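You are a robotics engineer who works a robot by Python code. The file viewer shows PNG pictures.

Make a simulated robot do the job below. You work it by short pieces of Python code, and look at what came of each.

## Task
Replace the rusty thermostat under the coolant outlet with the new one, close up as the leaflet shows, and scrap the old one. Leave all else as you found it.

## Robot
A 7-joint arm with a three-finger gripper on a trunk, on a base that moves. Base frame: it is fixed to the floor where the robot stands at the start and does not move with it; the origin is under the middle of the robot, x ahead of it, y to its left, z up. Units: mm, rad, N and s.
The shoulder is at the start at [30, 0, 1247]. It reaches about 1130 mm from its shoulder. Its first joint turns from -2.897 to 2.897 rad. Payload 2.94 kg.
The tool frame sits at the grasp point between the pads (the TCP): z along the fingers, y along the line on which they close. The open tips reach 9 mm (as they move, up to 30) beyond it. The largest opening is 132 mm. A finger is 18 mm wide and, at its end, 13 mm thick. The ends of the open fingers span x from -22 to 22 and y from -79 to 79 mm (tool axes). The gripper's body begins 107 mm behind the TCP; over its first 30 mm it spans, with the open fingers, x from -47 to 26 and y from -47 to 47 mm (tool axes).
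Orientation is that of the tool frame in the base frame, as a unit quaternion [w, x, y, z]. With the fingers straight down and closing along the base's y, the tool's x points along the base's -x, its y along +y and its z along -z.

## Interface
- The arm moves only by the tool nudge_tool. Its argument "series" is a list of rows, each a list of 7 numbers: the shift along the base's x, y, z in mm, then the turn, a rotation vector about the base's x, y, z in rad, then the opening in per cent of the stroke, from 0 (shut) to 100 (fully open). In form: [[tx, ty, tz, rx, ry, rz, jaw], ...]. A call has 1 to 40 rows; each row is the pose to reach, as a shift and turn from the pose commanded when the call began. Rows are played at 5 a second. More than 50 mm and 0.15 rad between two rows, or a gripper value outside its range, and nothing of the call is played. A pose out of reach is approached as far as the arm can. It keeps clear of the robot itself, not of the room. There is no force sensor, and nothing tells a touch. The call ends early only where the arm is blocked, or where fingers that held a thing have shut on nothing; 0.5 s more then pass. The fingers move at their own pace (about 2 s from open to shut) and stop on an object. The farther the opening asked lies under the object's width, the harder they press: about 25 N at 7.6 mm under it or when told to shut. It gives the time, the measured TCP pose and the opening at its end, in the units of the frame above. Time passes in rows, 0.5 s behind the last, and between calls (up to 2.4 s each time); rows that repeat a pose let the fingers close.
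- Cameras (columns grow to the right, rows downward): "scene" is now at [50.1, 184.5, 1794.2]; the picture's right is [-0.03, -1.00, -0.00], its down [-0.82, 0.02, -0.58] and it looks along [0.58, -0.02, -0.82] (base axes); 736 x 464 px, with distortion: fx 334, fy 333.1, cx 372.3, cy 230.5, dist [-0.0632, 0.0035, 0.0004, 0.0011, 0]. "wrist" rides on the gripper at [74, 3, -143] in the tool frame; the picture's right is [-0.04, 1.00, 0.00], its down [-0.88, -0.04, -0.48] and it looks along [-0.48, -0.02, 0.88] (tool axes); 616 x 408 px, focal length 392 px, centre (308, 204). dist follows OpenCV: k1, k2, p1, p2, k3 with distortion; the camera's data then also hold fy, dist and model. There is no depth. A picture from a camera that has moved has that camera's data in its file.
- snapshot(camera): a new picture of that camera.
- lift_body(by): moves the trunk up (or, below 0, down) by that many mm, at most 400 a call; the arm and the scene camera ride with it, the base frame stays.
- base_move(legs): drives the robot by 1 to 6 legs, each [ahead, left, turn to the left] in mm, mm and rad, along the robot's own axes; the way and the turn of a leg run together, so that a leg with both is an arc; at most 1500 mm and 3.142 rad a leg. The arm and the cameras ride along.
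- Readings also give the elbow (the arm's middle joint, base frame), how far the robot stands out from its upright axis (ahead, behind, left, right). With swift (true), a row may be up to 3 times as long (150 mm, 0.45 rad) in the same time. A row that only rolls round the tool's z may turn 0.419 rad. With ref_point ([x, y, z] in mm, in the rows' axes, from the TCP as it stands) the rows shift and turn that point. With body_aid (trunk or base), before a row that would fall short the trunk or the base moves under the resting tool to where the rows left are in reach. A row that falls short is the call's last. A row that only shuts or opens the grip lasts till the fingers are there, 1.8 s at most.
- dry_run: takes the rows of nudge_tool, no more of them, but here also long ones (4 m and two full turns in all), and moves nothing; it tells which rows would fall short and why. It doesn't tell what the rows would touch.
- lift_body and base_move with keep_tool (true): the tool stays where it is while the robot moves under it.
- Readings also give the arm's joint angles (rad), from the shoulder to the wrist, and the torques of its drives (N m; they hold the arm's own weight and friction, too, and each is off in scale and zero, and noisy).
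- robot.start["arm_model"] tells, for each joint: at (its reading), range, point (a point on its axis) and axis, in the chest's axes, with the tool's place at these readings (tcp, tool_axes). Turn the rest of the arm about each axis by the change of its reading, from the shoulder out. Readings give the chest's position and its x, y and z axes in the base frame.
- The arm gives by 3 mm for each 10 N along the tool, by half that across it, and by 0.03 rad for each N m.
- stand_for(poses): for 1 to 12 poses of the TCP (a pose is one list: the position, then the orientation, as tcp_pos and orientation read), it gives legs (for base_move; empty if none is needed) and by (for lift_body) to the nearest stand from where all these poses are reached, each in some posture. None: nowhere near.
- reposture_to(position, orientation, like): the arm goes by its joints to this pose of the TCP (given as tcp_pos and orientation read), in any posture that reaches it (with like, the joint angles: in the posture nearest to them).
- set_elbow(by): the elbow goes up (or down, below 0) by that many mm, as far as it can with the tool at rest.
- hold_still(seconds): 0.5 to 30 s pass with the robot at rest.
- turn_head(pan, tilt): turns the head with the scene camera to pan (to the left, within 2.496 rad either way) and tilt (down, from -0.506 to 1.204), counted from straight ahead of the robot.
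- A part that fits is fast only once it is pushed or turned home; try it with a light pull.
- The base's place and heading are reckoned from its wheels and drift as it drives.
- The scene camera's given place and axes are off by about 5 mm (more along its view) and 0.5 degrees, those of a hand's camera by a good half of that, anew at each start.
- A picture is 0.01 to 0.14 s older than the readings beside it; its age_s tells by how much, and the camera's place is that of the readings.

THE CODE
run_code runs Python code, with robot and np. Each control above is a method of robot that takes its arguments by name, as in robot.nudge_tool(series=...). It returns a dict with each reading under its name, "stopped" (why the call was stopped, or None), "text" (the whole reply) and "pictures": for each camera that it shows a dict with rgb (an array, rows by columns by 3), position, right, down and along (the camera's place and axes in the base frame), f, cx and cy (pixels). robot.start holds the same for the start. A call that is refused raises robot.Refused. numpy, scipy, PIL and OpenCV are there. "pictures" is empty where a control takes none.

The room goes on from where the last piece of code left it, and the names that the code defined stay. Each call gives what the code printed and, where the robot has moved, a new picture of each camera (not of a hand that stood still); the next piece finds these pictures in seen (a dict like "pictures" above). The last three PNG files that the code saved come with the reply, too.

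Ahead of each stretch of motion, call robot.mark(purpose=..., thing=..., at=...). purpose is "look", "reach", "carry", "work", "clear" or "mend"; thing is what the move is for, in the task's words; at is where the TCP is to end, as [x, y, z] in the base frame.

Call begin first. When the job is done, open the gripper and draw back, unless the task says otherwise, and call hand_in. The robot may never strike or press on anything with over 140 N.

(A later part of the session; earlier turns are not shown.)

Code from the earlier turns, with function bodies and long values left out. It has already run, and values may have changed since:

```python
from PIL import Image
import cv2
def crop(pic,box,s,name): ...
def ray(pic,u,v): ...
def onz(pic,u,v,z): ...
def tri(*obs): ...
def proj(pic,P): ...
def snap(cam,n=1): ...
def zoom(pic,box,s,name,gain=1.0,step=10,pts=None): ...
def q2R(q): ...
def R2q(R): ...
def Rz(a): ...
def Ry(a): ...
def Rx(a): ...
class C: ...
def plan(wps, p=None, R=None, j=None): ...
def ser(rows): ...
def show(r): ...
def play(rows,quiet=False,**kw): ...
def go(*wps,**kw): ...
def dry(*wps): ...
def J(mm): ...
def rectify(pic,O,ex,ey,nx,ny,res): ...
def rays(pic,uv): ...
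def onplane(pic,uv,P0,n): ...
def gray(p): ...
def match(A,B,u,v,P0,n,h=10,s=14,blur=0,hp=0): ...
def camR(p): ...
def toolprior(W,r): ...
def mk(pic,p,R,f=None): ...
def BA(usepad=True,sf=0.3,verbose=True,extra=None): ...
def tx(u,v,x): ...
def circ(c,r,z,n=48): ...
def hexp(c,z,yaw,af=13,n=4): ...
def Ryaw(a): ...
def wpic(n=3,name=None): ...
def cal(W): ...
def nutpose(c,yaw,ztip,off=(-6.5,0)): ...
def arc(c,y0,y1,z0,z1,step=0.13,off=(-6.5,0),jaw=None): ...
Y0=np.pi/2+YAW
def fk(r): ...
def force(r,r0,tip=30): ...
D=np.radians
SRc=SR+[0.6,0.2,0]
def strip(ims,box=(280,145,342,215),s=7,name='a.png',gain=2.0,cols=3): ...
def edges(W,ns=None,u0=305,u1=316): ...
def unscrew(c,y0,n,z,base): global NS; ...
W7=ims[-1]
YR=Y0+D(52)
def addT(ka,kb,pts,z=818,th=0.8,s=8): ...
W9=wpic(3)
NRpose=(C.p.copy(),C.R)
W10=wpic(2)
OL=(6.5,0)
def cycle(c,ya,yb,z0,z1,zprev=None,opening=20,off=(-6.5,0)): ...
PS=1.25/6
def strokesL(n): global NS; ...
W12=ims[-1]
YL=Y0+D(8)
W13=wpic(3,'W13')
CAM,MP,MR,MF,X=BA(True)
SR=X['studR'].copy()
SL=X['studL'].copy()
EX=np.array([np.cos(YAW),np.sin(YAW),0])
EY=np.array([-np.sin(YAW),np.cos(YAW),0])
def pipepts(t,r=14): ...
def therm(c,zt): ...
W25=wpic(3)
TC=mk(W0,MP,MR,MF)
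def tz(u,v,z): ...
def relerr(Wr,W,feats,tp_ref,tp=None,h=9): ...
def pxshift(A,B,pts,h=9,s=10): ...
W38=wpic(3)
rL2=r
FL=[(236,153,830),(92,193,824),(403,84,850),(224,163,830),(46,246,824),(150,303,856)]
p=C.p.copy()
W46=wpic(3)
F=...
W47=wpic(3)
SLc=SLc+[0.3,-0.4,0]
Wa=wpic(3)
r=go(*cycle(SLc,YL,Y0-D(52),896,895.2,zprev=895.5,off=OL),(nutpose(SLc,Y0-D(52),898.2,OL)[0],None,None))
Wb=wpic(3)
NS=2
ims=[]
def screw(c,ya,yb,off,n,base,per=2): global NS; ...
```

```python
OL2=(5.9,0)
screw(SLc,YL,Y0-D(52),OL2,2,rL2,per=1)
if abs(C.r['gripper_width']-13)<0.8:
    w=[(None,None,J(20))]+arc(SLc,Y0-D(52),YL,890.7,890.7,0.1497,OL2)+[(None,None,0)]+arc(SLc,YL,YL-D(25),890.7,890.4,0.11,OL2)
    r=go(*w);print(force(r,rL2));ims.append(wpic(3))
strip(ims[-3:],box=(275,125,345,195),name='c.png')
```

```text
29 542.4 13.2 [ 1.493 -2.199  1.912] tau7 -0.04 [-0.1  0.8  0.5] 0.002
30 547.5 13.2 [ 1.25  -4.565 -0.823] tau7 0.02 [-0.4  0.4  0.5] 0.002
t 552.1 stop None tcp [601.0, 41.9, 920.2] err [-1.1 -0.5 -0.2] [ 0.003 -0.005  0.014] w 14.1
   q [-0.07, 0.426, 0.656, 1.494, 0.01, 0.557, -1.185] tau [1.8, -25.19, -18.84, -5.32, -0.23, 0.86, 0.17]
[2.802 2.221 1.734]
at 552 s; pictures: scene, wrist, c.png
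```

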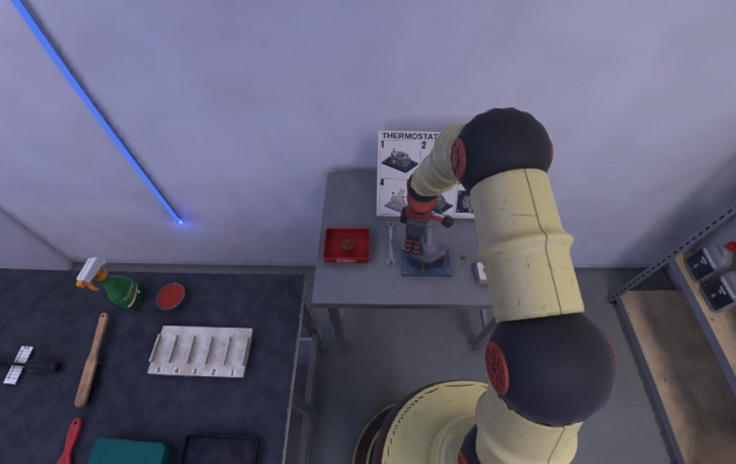

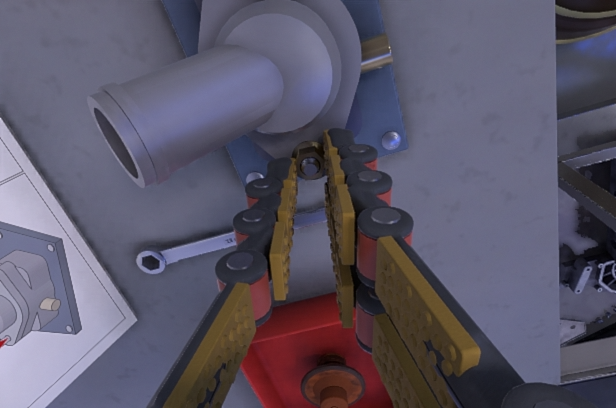

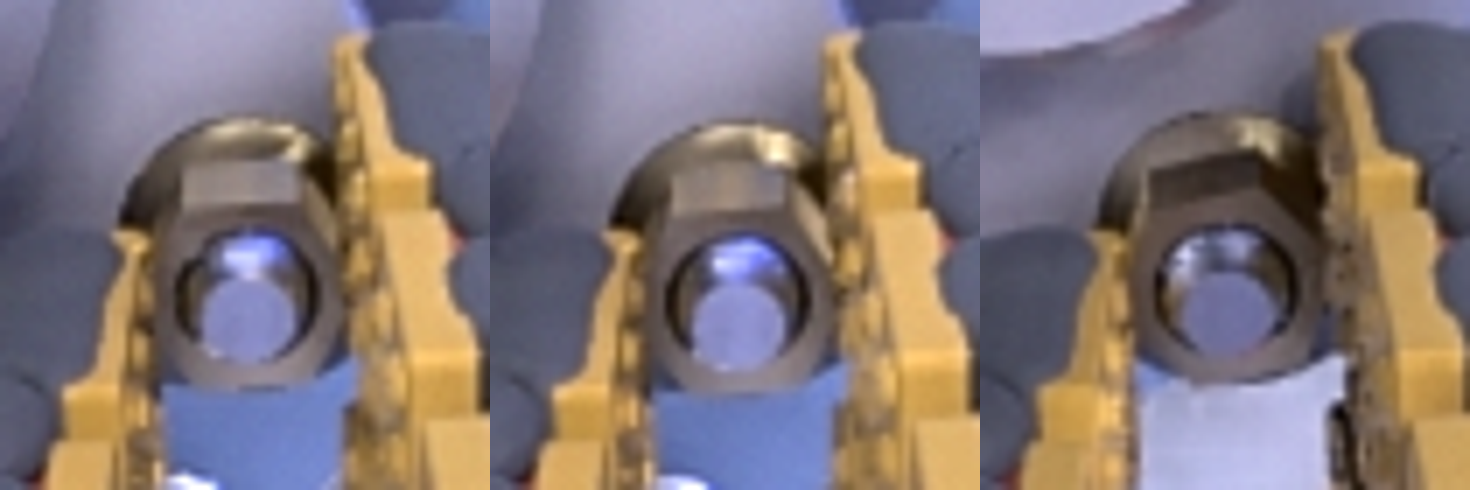

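```python
def nutangle(W,c0,zt=24.0):
    # angle of the nut's near top edge and near flat, from the rectified picture (deg, tool frame)
    res=0.1;n=220
    gx,gy=np.meshgrid((np.arange(n)-n/2)*res,(np.arange(n)-n/2)*res)
    Pp=np.stack([c0[0]-gy,c0[1]+gx,zt+0*gx],-1);uv=proj(TC,Pp).astype(np.float32)
    return cv2.remap(W['rgb'],uv[...,0],uv[...,1],cv2.INTER_CUBIC)
def worldview(W,c,z=896,res=0.06,n=420):
    gx,gy=np.meshgrid((np.arange(n)-n/2)*res,(np.arange(n)-n/2)*res)
    Pp=np.array([c[0],c[1],z])-gx[...,None]*EX+gy[...,None]*EY;uv=proj(cal(W),Pp).astype(np.float32)
    return np.clip(cv2.remap(W['rgb'],uv[...,0],uv[...,1],cv2.INTER_CUBIC)*2.3,0,255).astype(np.uint8)
r=go(*arc(SLc,YL-D(25),YL-D(35),890.4,890.4,0.06,OL2));print(force(r,rL2));ims.append(wpic(4))
Image.fromarray(np.hstack([worldview(W,SL) for W in ims[-3:]])).save('a.png')
strip(ims[-3:],box=(275,125,345,195),name='c.png')
```

```text
t 553.0 stop None tcp [603.6, 42.5, 921.5] err [0.5 0.5 1.1] [-0.001 -0.005  0.004] w 14.5
   q [-0.072, 0.428, 0.654, 1.492, 0.0, 0.557, -0.988] tau [1.53, -25.56, -18.13, -4.09, -0.28, 1.26, 0.11]
[4.419 2.247 1.178]
at 553 s; pictures: scene, wrist, a.png, c.png
```

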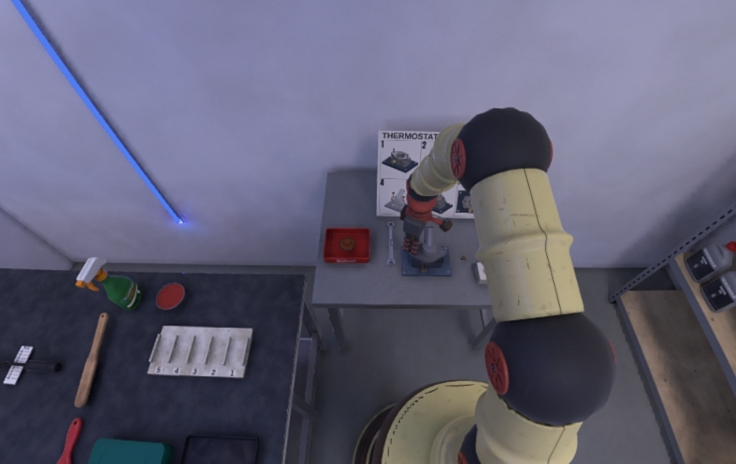

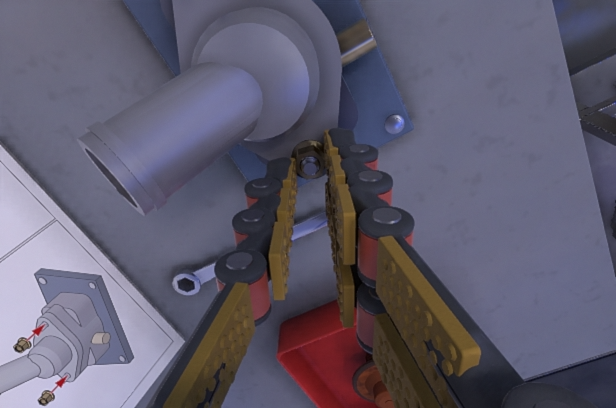

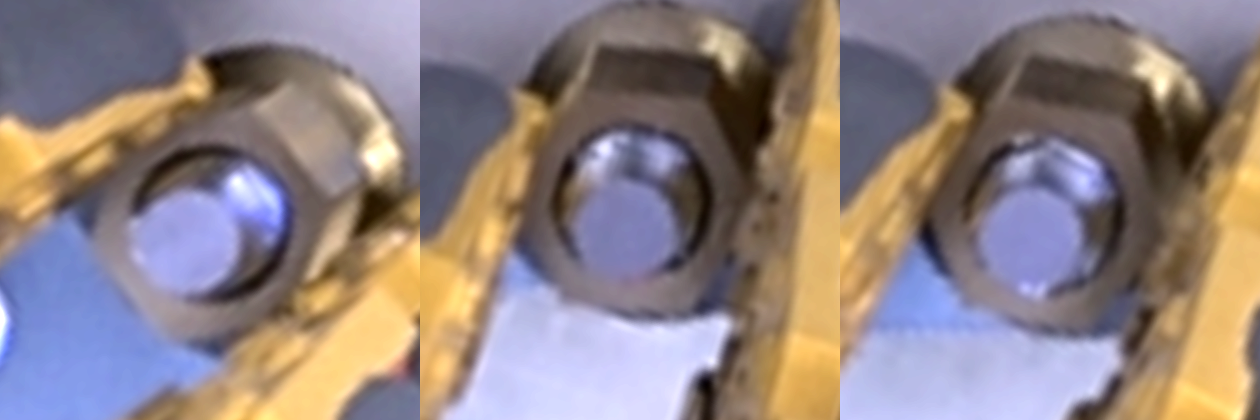

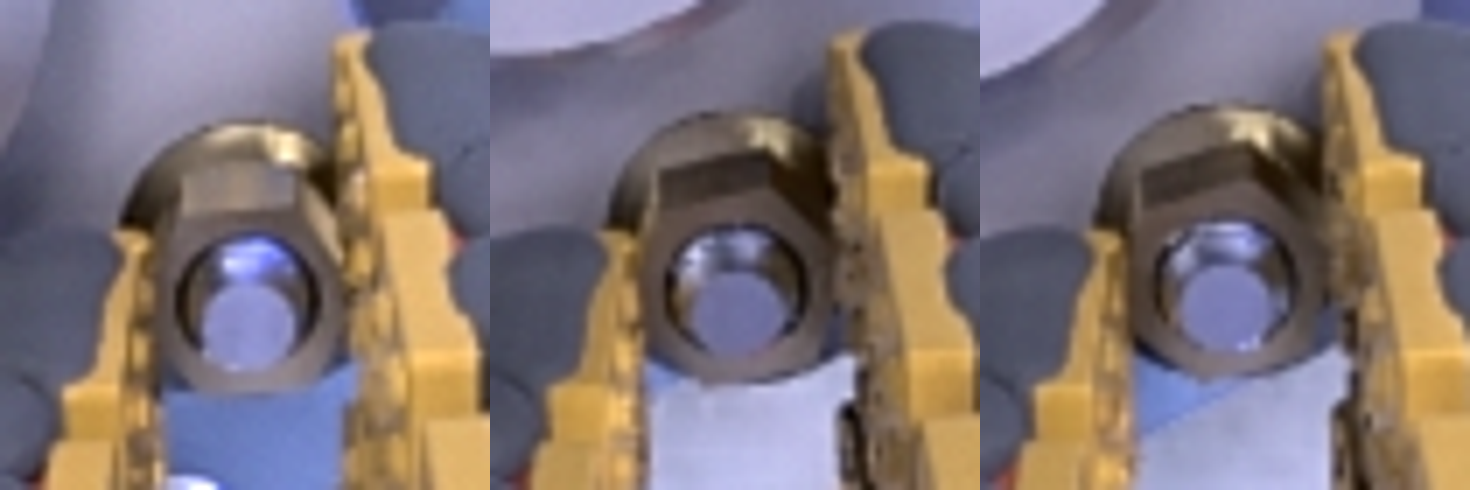

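```python
r=go((None,None,J(20)),*arc(SLc,YL-D(35),Y0-D(12),890.4,890.4,0.13,OL2));Wo=wpic(3)
r=go((None,None,0),*arc(SLc,Y0-D(12),Y0-D(42),890.4,890.3,0.11,OL2));print(force(r,rL2));ims.append(wpic(4))
Image.fromarray(np.hstack([worldview(W,SL) for W in (ims[-2],Wo,ims[-1])])).save('a.png')
strip((ims[-2],Wo,ims[-1]),box=(275,125,345,195),name='c.png')
```

```text
t 554.8 stop None tcp [601.2, 42.3, 920.6] err [-0.4 -0.3  0.2] [-0.004 -0.001  0.004] w 20.5
   q [-0.075, 0.428, 0.654, 1.494, -0.007, 0.56, -1.241] tau [-0.1, -27.95, -21.06, -6.36, -0.16, 0.1, -0.09]
t 557.0 stop None tcp [605.7, 42.9, 920.1] err [ 1.4  1.8 -0.2] [-0.    -0.004  0.009] w 14.9
   q [-0.072, 0.433, 0.651, 1.485, 0.003, 0.562, -0.737] tau [1.57, -25.76, -18.04, -4.11, -0.33, 1.49, -0.02]
[5.073 2.455 0.305]
at 557 s; pictures: scene, wrist, a.png, c.png
```

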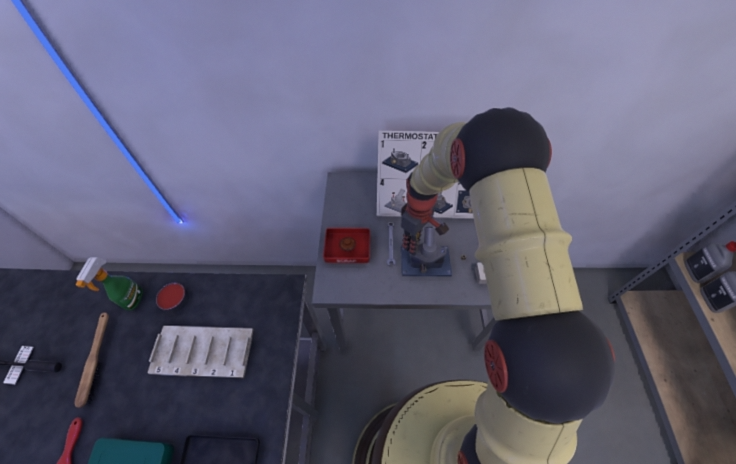

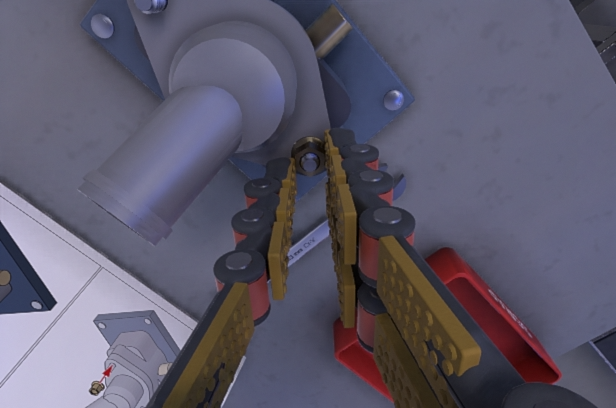

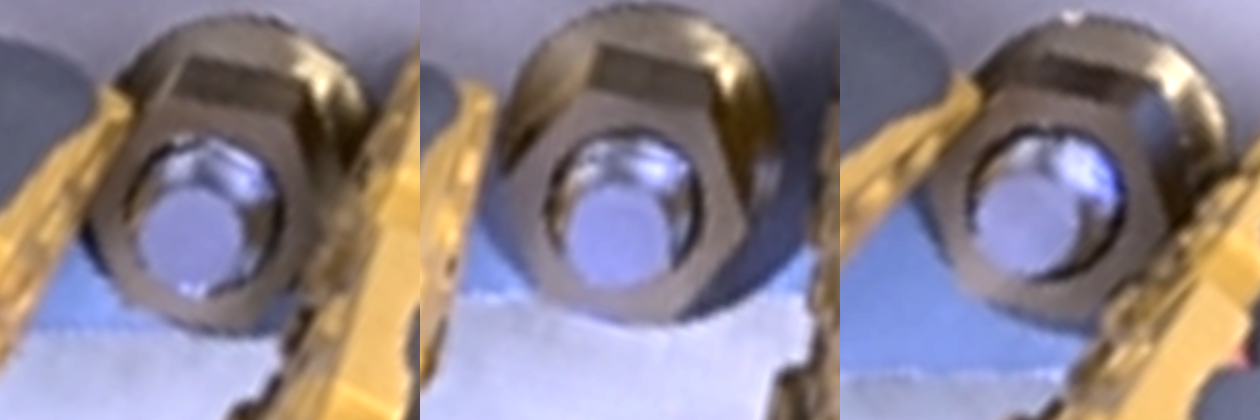

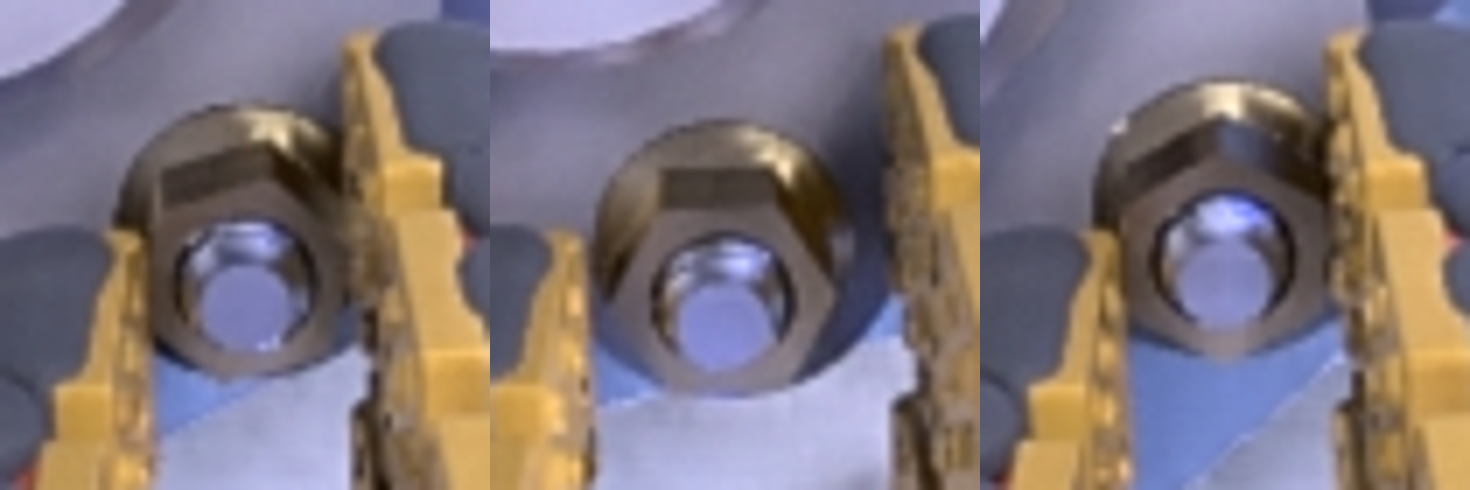

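```python
imsL2=ims
robot.mark(purpose='clear',thing='left nut',at=list(C.p+[0,0,30]))
r=go((None,None,J(20)),quiet=True);WLend=wpic(4)
pn=NRpose[0]+[0,0,1.0]
robot.mark(purpose='reach',thing='right nut',at=list(pn))
r=go((C.p+[0,0,18],None,None,9),([592,42,962],Ryaw(Y0-D(33)),J(24),25),([565,-5,972],Ryaw(Y0-D(10)),None,40),([572,-75,966],Ryaw(Y0+D(18)),None,40),([603,-130,930],Ryaw(YR-D(8)),None,36),(pn+[0,0,35],Ryaw(YR),None,25),(pn+[0,0,16],None,None,12),(pn,None,None,6));rn=r
W48=wpic(3)
strip([W9,W10,W48],name='c.png')
```

```text
t 563.6 stop None tcp [615.9, -138.7, 851.8] err [1.  0.5 0. ] [0.004 0.    0.002] w 23.6
   q [0.237, 0.6, 0.654, 1.36, 0.009, 0.522, -2.681] tau [-0.45, -30.57, -21.08, -6.44, -0.24, -0.13, -0.08]
at 564 s; pictures: scene, wrist, c.png
```

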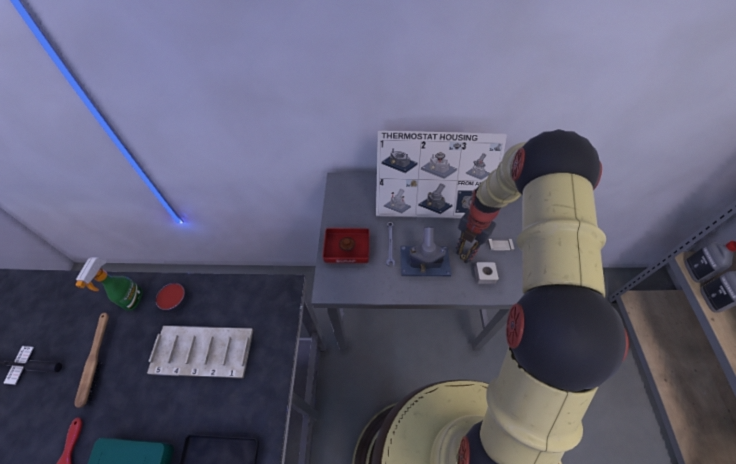

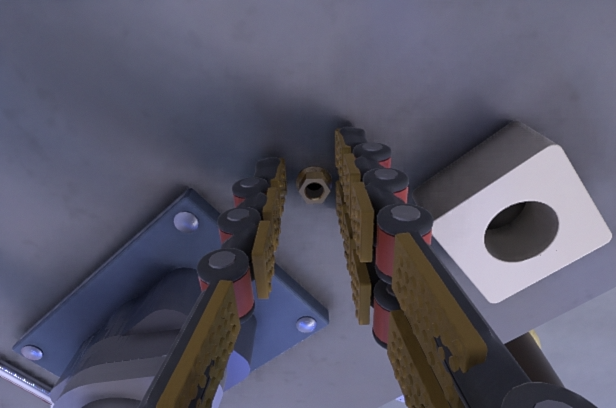

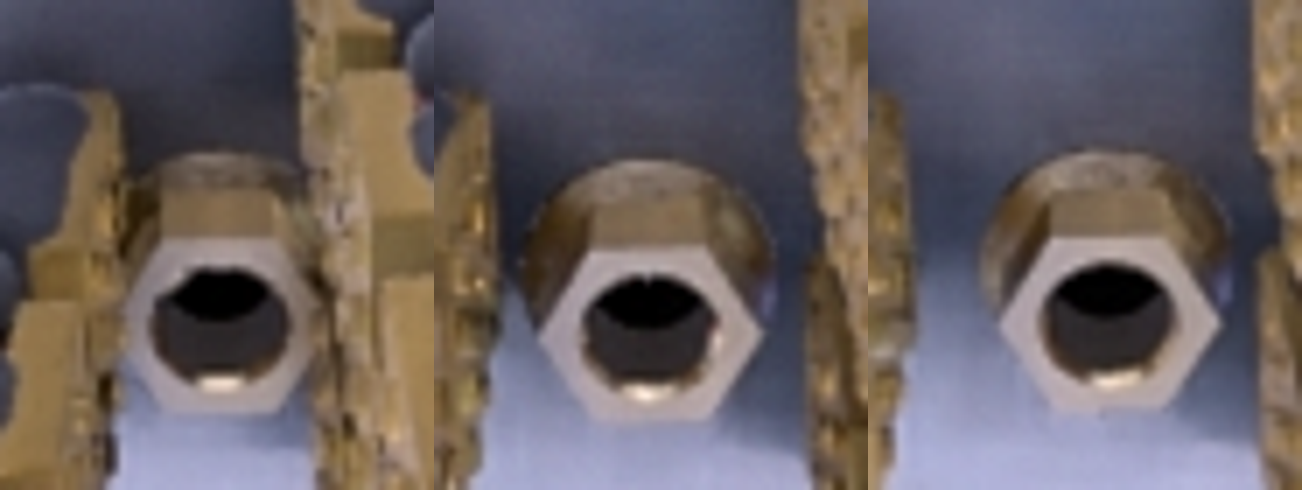

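```python
r=go((C.p+C.R.apply([0,0.8,0]),None,None),(None,None,0));W49=wpic(3)
SRc2=SRc-[0.3,0,0]
pe,R=nutpose(SRc2,YR,906)
robot.mark(purpose='carry',thing='right nut',at=list(pe-[0,0,9]))
r=go((C.p+[0,0,20],None,None,10),([614,-135,912],R,None,25),([608,-100,946],R,None,26),(pe+[1,-6,13],R,None,22),(pe+[0,0,7],R,None,10),(pe,R,None,2.5));rR2=r
W50=wpic(4)
FR=[(291,57,830),(292,34,830),(395,164,830),(283,112,865),(215,165,878)]
print(pxshift(W7,W50,[(311,176)],h=8,s=5))
off,yaw=relerr(W7,W50,FR,[-6.5,0,33])
strip([W7,W49,W50],name='c.png')
```

```text
t 564.7 stop None tcp [613.8, -138.6, 852.1] err [-0.6  1.2  0.3] [0.004 0.    0.002] w 12.6
   q [0.237, 0.602, 0.654, 1.358, 0.009, 0.522, -2.681] tau [-0.36, -30.71, -20.99, -6.71, -0.16, -0.05, -0.1]
t 568.0 stop None tcp [601.9, -55.7, 936.3] err [0.5 1.7 0.3] [-0.001  0.003  0.001] w 12.6
   q [0.099, 0.407, 0.644, 1.499, 0.0, 0.59, -2.536] tau [0.55, -27.33, -21.55, -7.45, -0.16, 0.05, -0.09]
[[311.    176.      0.329   0.675   0.862]]
   (291, 57, 830) 0.96 [-0.161 -0.54 ]
   (292, 34, 830) 0.95 [-0.159 -0.547]
   (395, 164, 830) 0.94 [-0.447  0.41 ]
   (283, 112, 865) 0.97 [0.36  0.259]
   (215, 165, 878) 0.99 [0.24  0.375]
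offset [-0.211  1.117  7.036] yaw 0.0061
at 568 s; pictures: scene, wrist, c.png
```

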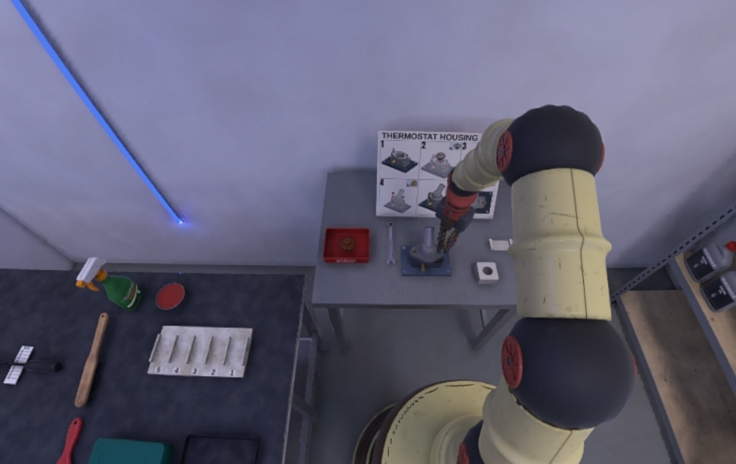

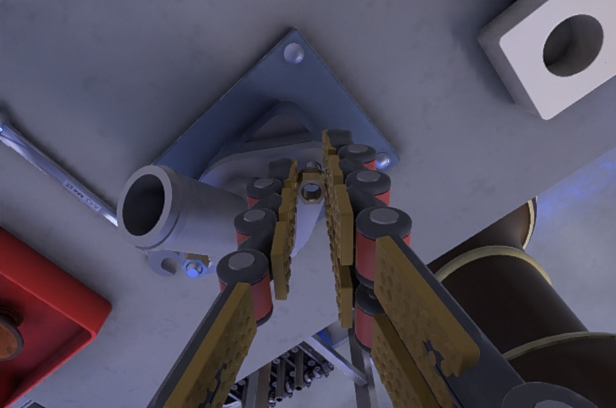

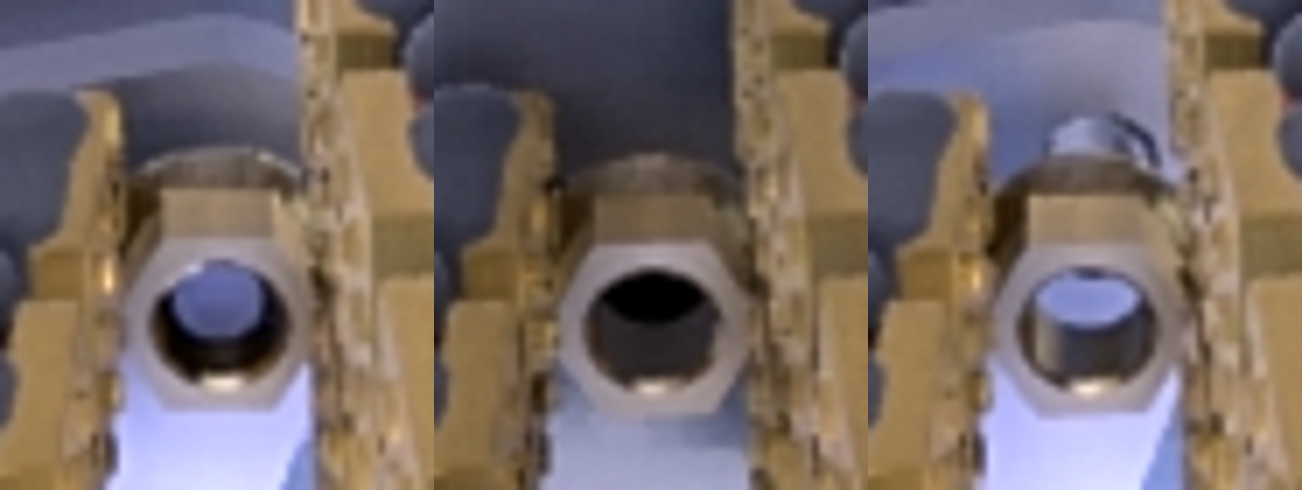

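```python
p=C.p+[0.2,-0.6,-0.8]
r=go((p,None,None,1.2),([p[0],p[1],931],None,None,1.5));F=force(r,rR2);print(F);W51=wpic(3)
if F[2]<3.5 and r['tcp_pos'][2]<933:
    r=go(([p[0],p[1],925.6],None,None,1.8));F=force(r,rR2);print(F)
W52=wpic(3);off,yaw=relerr(W7,W52,FR,[-6.5,0,33])
strip([W7,W51,W52],name='c.png')
```

```text
t 569.2 stop None tcp [600.8, -57.5, 931.5] err [-0.8  0.5  0.5] [-0.001  0.003  0.001] w 12.6
   q [0.103, 0.414, 0.648, 1.496, 0.0, 0.581, -2.539] tau [0.4, -27.95, -21.24, -7.17, -0.19, -0.16, -0.1]
[-0.393 -0.008  0.646]
t 570.0 stop None tcp [601.6, -57.0, 927.4] err [-0.   1.   1.8] [0.001 0.002 0.001] w 12.6
   q [0.103, 0.424, 0.649, 1.489, 0.002, 0.578, -2.539] tau [-1.38, -26.55, -21.22, -7.36, -0.13, -0.33, -0.05]
[-1.337 -1.73   2.273]
   (291, 57, 830) 0.96 [ 0.231 -0.337]
   (292, 34, 830) 0.98 [ 0.19 -0.45]
   (395, 164, 830) 0.93 [0.271 0.57 ]
   (283, 112, 865) 0.97 [ 0.542 -0.254]
   (215, 165, 878) 0.99 [0.761 1.627]
offset [ 0.18  -0.26  -2.658] yaw 0.0058
at 570 s; pictures: scene, wrist, c.png
```

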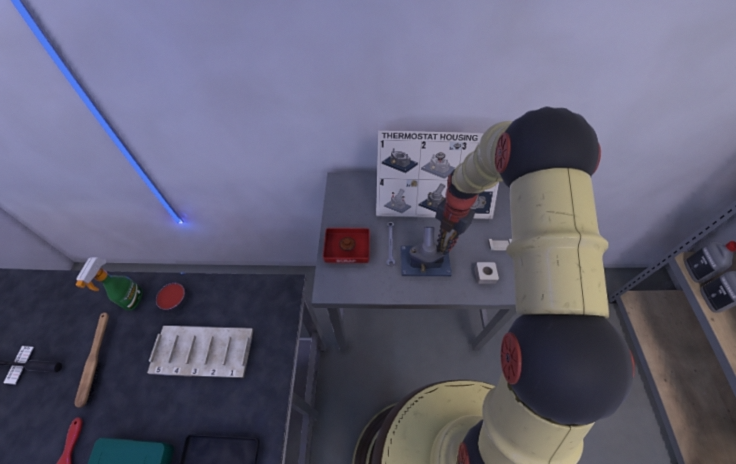

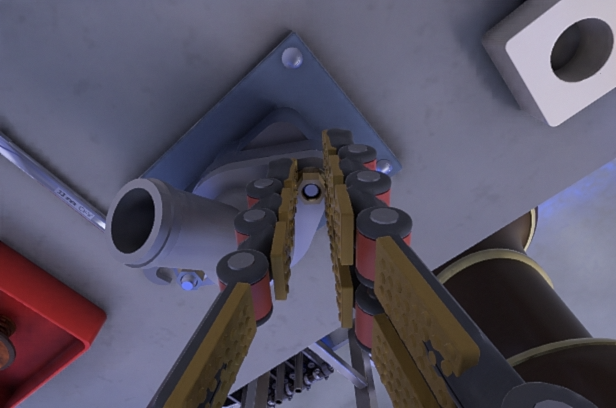

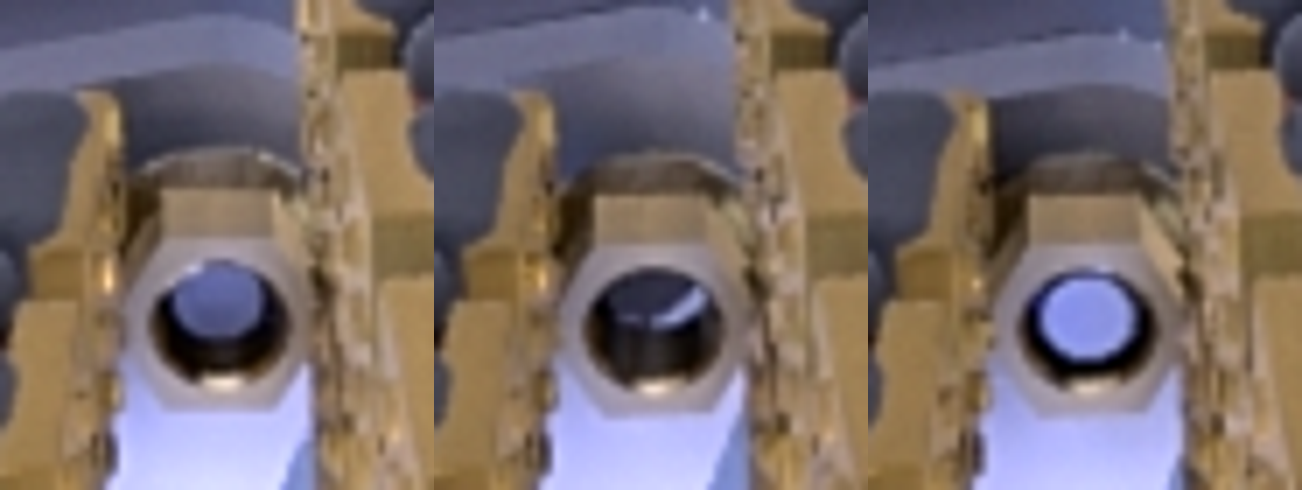

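```python
OR=(-6.5,0);SRc2=SRc-[0.3,0.3,0];YRb=Y0-D(8)
robot.mark(purpose='work',thing='right nut',at=list(nutpose(SRc2,YRb,891,OR)[0]))
r=go((nutpose(SRc2,YR,894.8,OR)[0],None,None),*arc(SRc2,YR,YRb,894.8,894.4,0.1497,OR));print(force(r,rR2));Wa=wpic(3)
r=go(*cycle(SRc2,YR,YRb,896.3,895.5,zprev=895.8,off=OR),(nutpose(SRc2,YRb,898.4,OR)[0],None,None));print(force(r,rR2));Wb=wpic(3)
strip([W52,Wa,Wb],name='c.png')
```

```text
t 572.0 stop None tcp [596.5, -60.6, 926.7] err [ 1.2 -0.8  2.3] [ 0.001 -0.002  0.001] w 13.3
   q [0.108, 0.41, 0.656, 1.506, 0.005, 0.562, -1.501] tau [-1.0, -24.54, -19.66, -6.61, 0.14, -0.08, -0.06]
[-0.802 -2.266  4.835]
t 577.0 stop None tcp [595.8, -58.3, 925.1] err [ 0.5  1.5 -3.3] [-0.003 -0.003  0.001] w 13.3
   q [0.105, 0.403, 0.66, 1.511, -0.003, 0.557, -1.492] tau [0.92, -30.89, -22.66, -6.14, -0.62, 1.48, -0.11]
[ 5.257  1.136 -8.481]
at 577 s; pictures: scene, wrist, c.png
```

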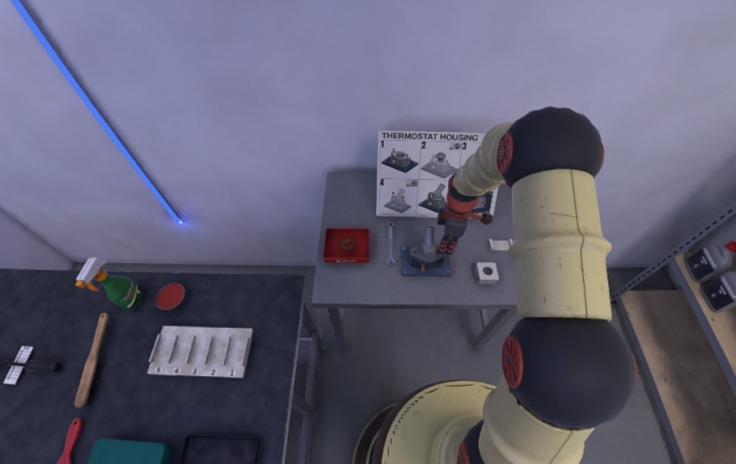

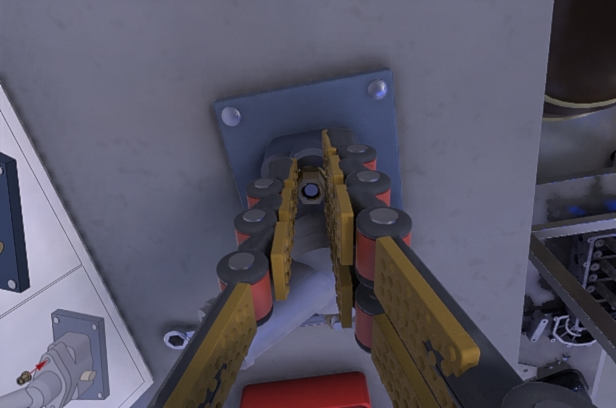

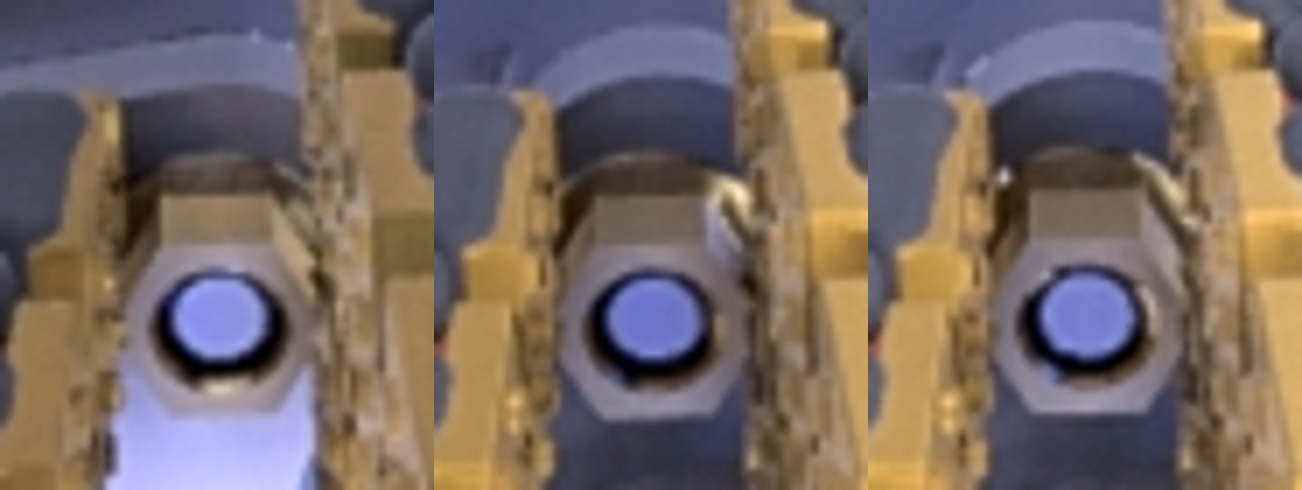

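```python
NS=2;ims=[];SRc2=SRc2+[0.2,0,0]
screw(SRc2,YR,YRb,OR,26,rR2)
if NS==28 and abs(C.r['gripper_width']-13)<0.8: screw(SRc2,YR,YRb,OR,2,rR2,per=1)
strip(ims[-11::2],name='c.png')
```

```text
4 586.8 13.3 [1.    3.717 1.972] tau7 -0.09 [-0.9  2.   0.6] 0.006
6 596.8 13.3 [ 0.841 -1.636  0.034] tau7 -0.12 [ 0.4 -0.2  0.3] 0.001
8 606.8 13.3 [-1.371  1.131  2.584] tau7 -0.09 [-0.   0.8  1.1] -0.001
10 616.7 13.3 [-1.659 -2.009  2.45 ] tau7 -0.05 [-0.1 -0.3  1. ] -0.001
12 626.3 12.8 [-2.308 -5.183  2.34 ] tau7 -0.14 [-0.1 -0.8  1. ] 0.001
14 635.9 13.1 [0.249 1.151 2.322] tau7 -0.1 [0.8 1.9 1.2] 0.001
16 646.0 13.1 [-0.431  0.675  3.127] tau7 -0.15 [-1.  -0.1  0.2] 0.0
18 655.7 13.1 [-1.608  0.938  5.2  ] tau7 -0.13 [-0.9 -0.5  1. ] 0.001
20 665.5 13.1 [ 0.281 -1.723  0.11 ] tau7 -0.16 [-0.3  0.1  0.1] 0.004
22 675.2 13.0 [-0.148 -2.471 -1.028] tau7 -0.09 [-0.5 -0.8 -0.8] -0.001
24 684.6 13.2 [-1.44  -1.538  1.812] tau7 -0.11 [-0.5 -0.1 -0.2] 0.003
26 694.6 13.2 [ 1.542 -0.942 -0.485] tau7 -0.15 [-0.5  0.4 -0.1] 0.001
28 704.2 13.2 [1.339 1.623 0.164] tau7 -0.14 [-0.5 -0.2  0.7] -0.001
29 709.4 13.2 [-0.917  0.669 -3.733] tau7 -0.05 [-0.2  0.3 -0.8] 0.001
30 714.4 13.2 [-1.186  0.74   2.65 ] tau7 0.01 [-0.2  0.3 -0.3] 0.009
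at 714 s; pictures: scene, wrist, c.png
```

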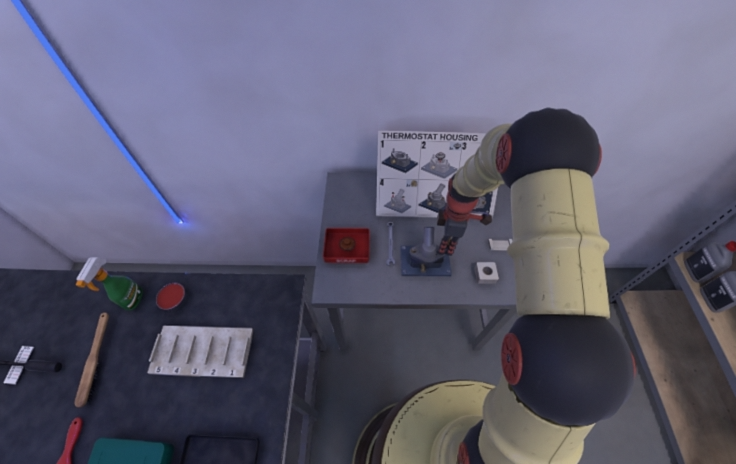

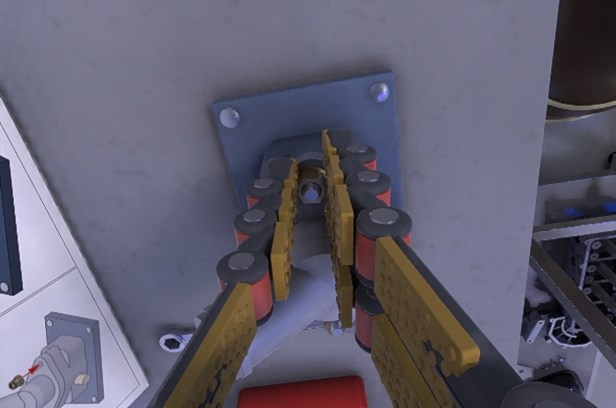

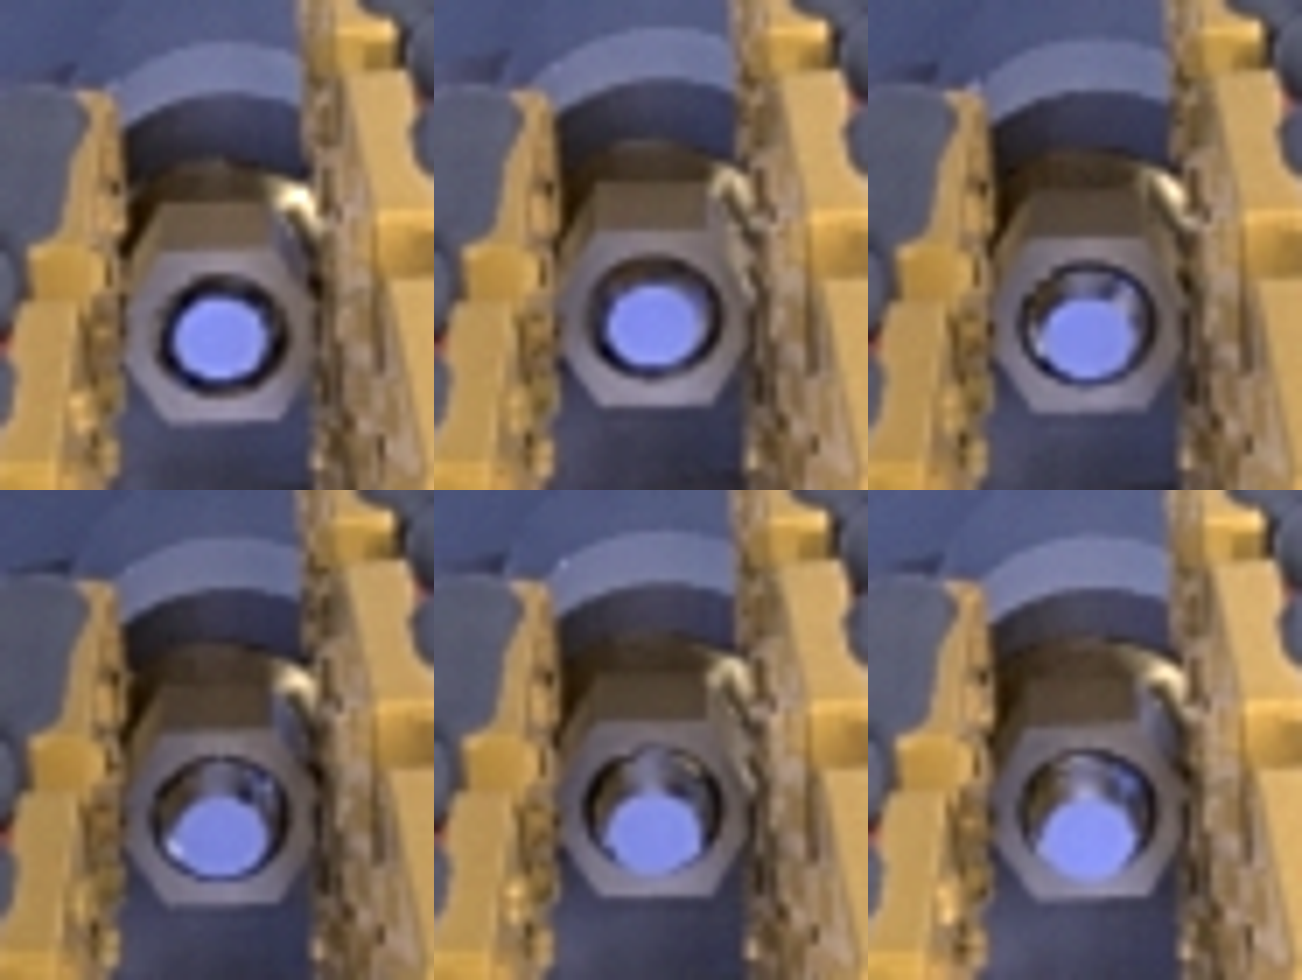

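```python
w=[(None,None,J(20))]+arc(SRc2,YRb,YR,890.6,890.6,0.1497,OR)+[(None,None,0)]+arc(SRc2,YR,YR-D(16),890.6,890.4,0.07,OR)
r=go(*w);print(force(r,rR2));T=[wpic(4)]
r=go(*arc(SRc2,YR-D(16),YR-D(30),890.4,890.4,0.06,OR));print(force(r,rR2));T.append(wpic(4))
if r['gripper_width']<14.4:
    r=go(*arc(SRc2,YR-D(30),YR-D(42),890.4,890.4,0.06,OR));print(force(r,rR2));T.append(wpic(4))
Image.fromarray(np.hstack([worldview(W,SR) for W in T])).save('a.png')
strip(T,name='c.png')
```

```text
t 718.8 stop None tcp [599.3, -59.0, 920.1] err [-1.  -0.1 -0.3] [0.005 0.004 0.009] w 14.2
   q [0.106, 0.429, 0.653, 1.491, 0.01, 0.567, -2.281] tau [0.38, -29.21, -21.48, -7.07, -0.12, 0.0, 0.06]
[ 0.264 -0.3   -1.097]
t 720.1 stop None tcp [597.8, -59.3, 921.6] err [-1.1  0.3  1.2] [-0.    -0.     0.002] w 14.7
   q [0.106, 0.424, 0.654, 1.497, 0.005, 0.559, -2.026] tau [0.99, -28.27, -21.24, -7.13, -0.28, 0.14, 0.03]
[ 0.594  0.709 -0.642]
at 720 s; pictures: scene, wrist, a.png, c.png
```

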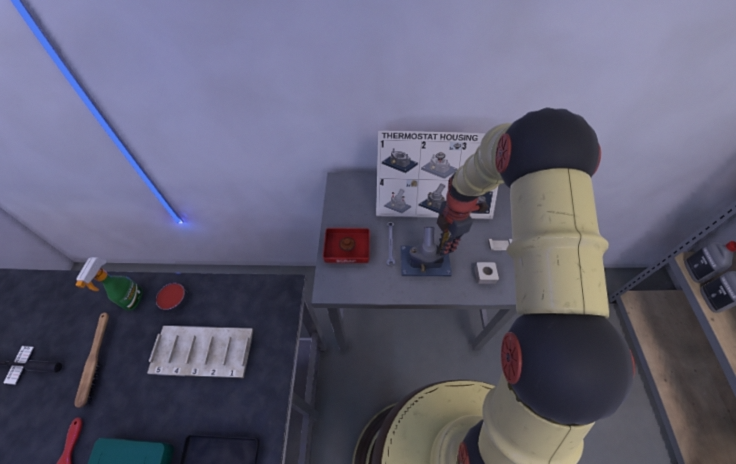

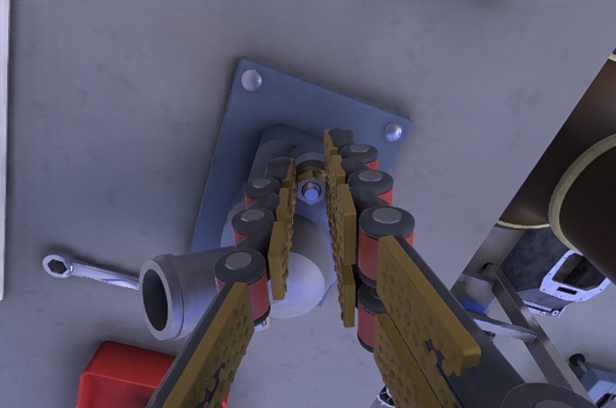

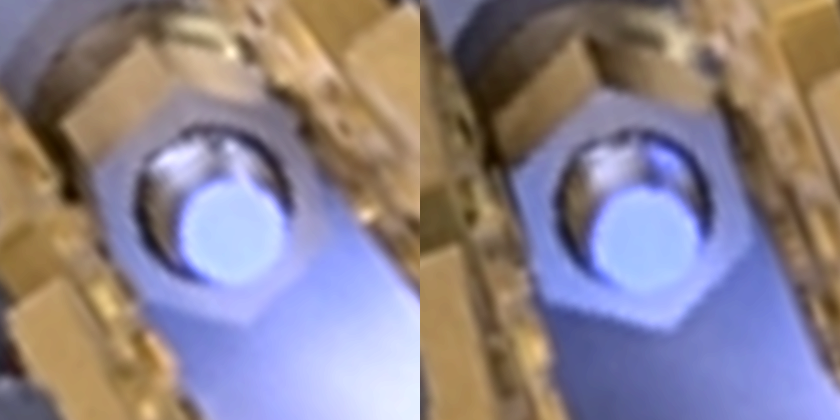

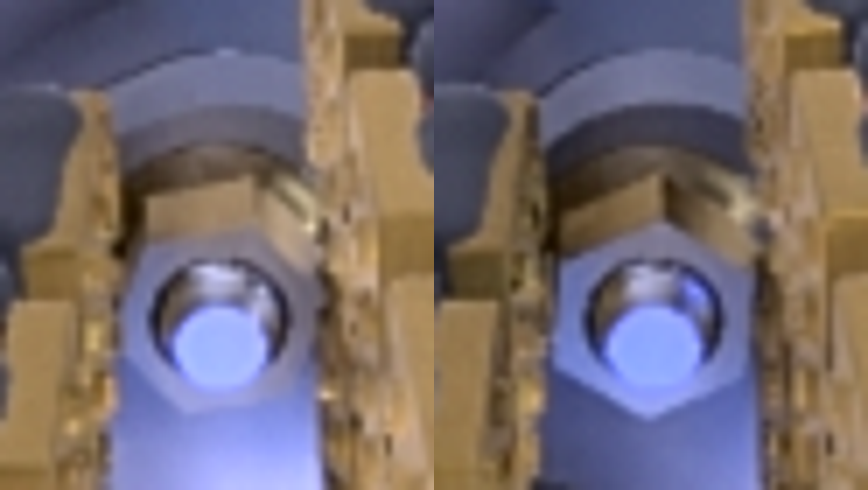

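```python
def topview(W,c,z,res=0.1,nx=420,ny=420,g=1.6):
    gx,gy=np.meshgrid((np.arange(nx)-nx/2)*res,(np.arange(ny)-ny/2)*res)
    Pp=np.array([c[0],c[1],z])-gx[...,None]*EX+gy[...,None]*EY;uv=proj(cal(W),Pp).astype(np.float32)
    a=np.clip(cv2.remap(W['rgb'],uv[...,0],uv[...,1],cv2.INTER_CUBIC)*g,0,255).astype(np.uint8)
    k=int(round(5/res))
    for i in range((nx//2)%k,nx,k):
        for j in range((ny//2)%k,ny,k): a[j,i]=(0,255,0);a[j-1,i]=(0,255,0)
    a[ny//2-3:ny//2+3,nx//2]=(255,0,0);a[ny//2,nx//2-3:nx//2+3]=(255,0,0)
    return a
RG=X['ring'];OE=onz(cal(W13),148,155,824);print(OE,np.linalg.norm(RG-OE))
Image.fromarray(np.vstack([np.hstack([topview(W,RG,826) for W in (W12,WLend,T[1])]),np.hstack([topview(W,OE,824) for W in (W13,W38,W25)])])).save('a.png')
Image.fromarray(np.vstack([topview(W,(RG+OE)/2,824,0.14,1400,280) for W in (W12,W13,W25,W7)])).save('b.png')
```

```text
[593.336 105.426 824.   ] 155.65828822174402
at 720 s; pictures: a.png, b.png
```

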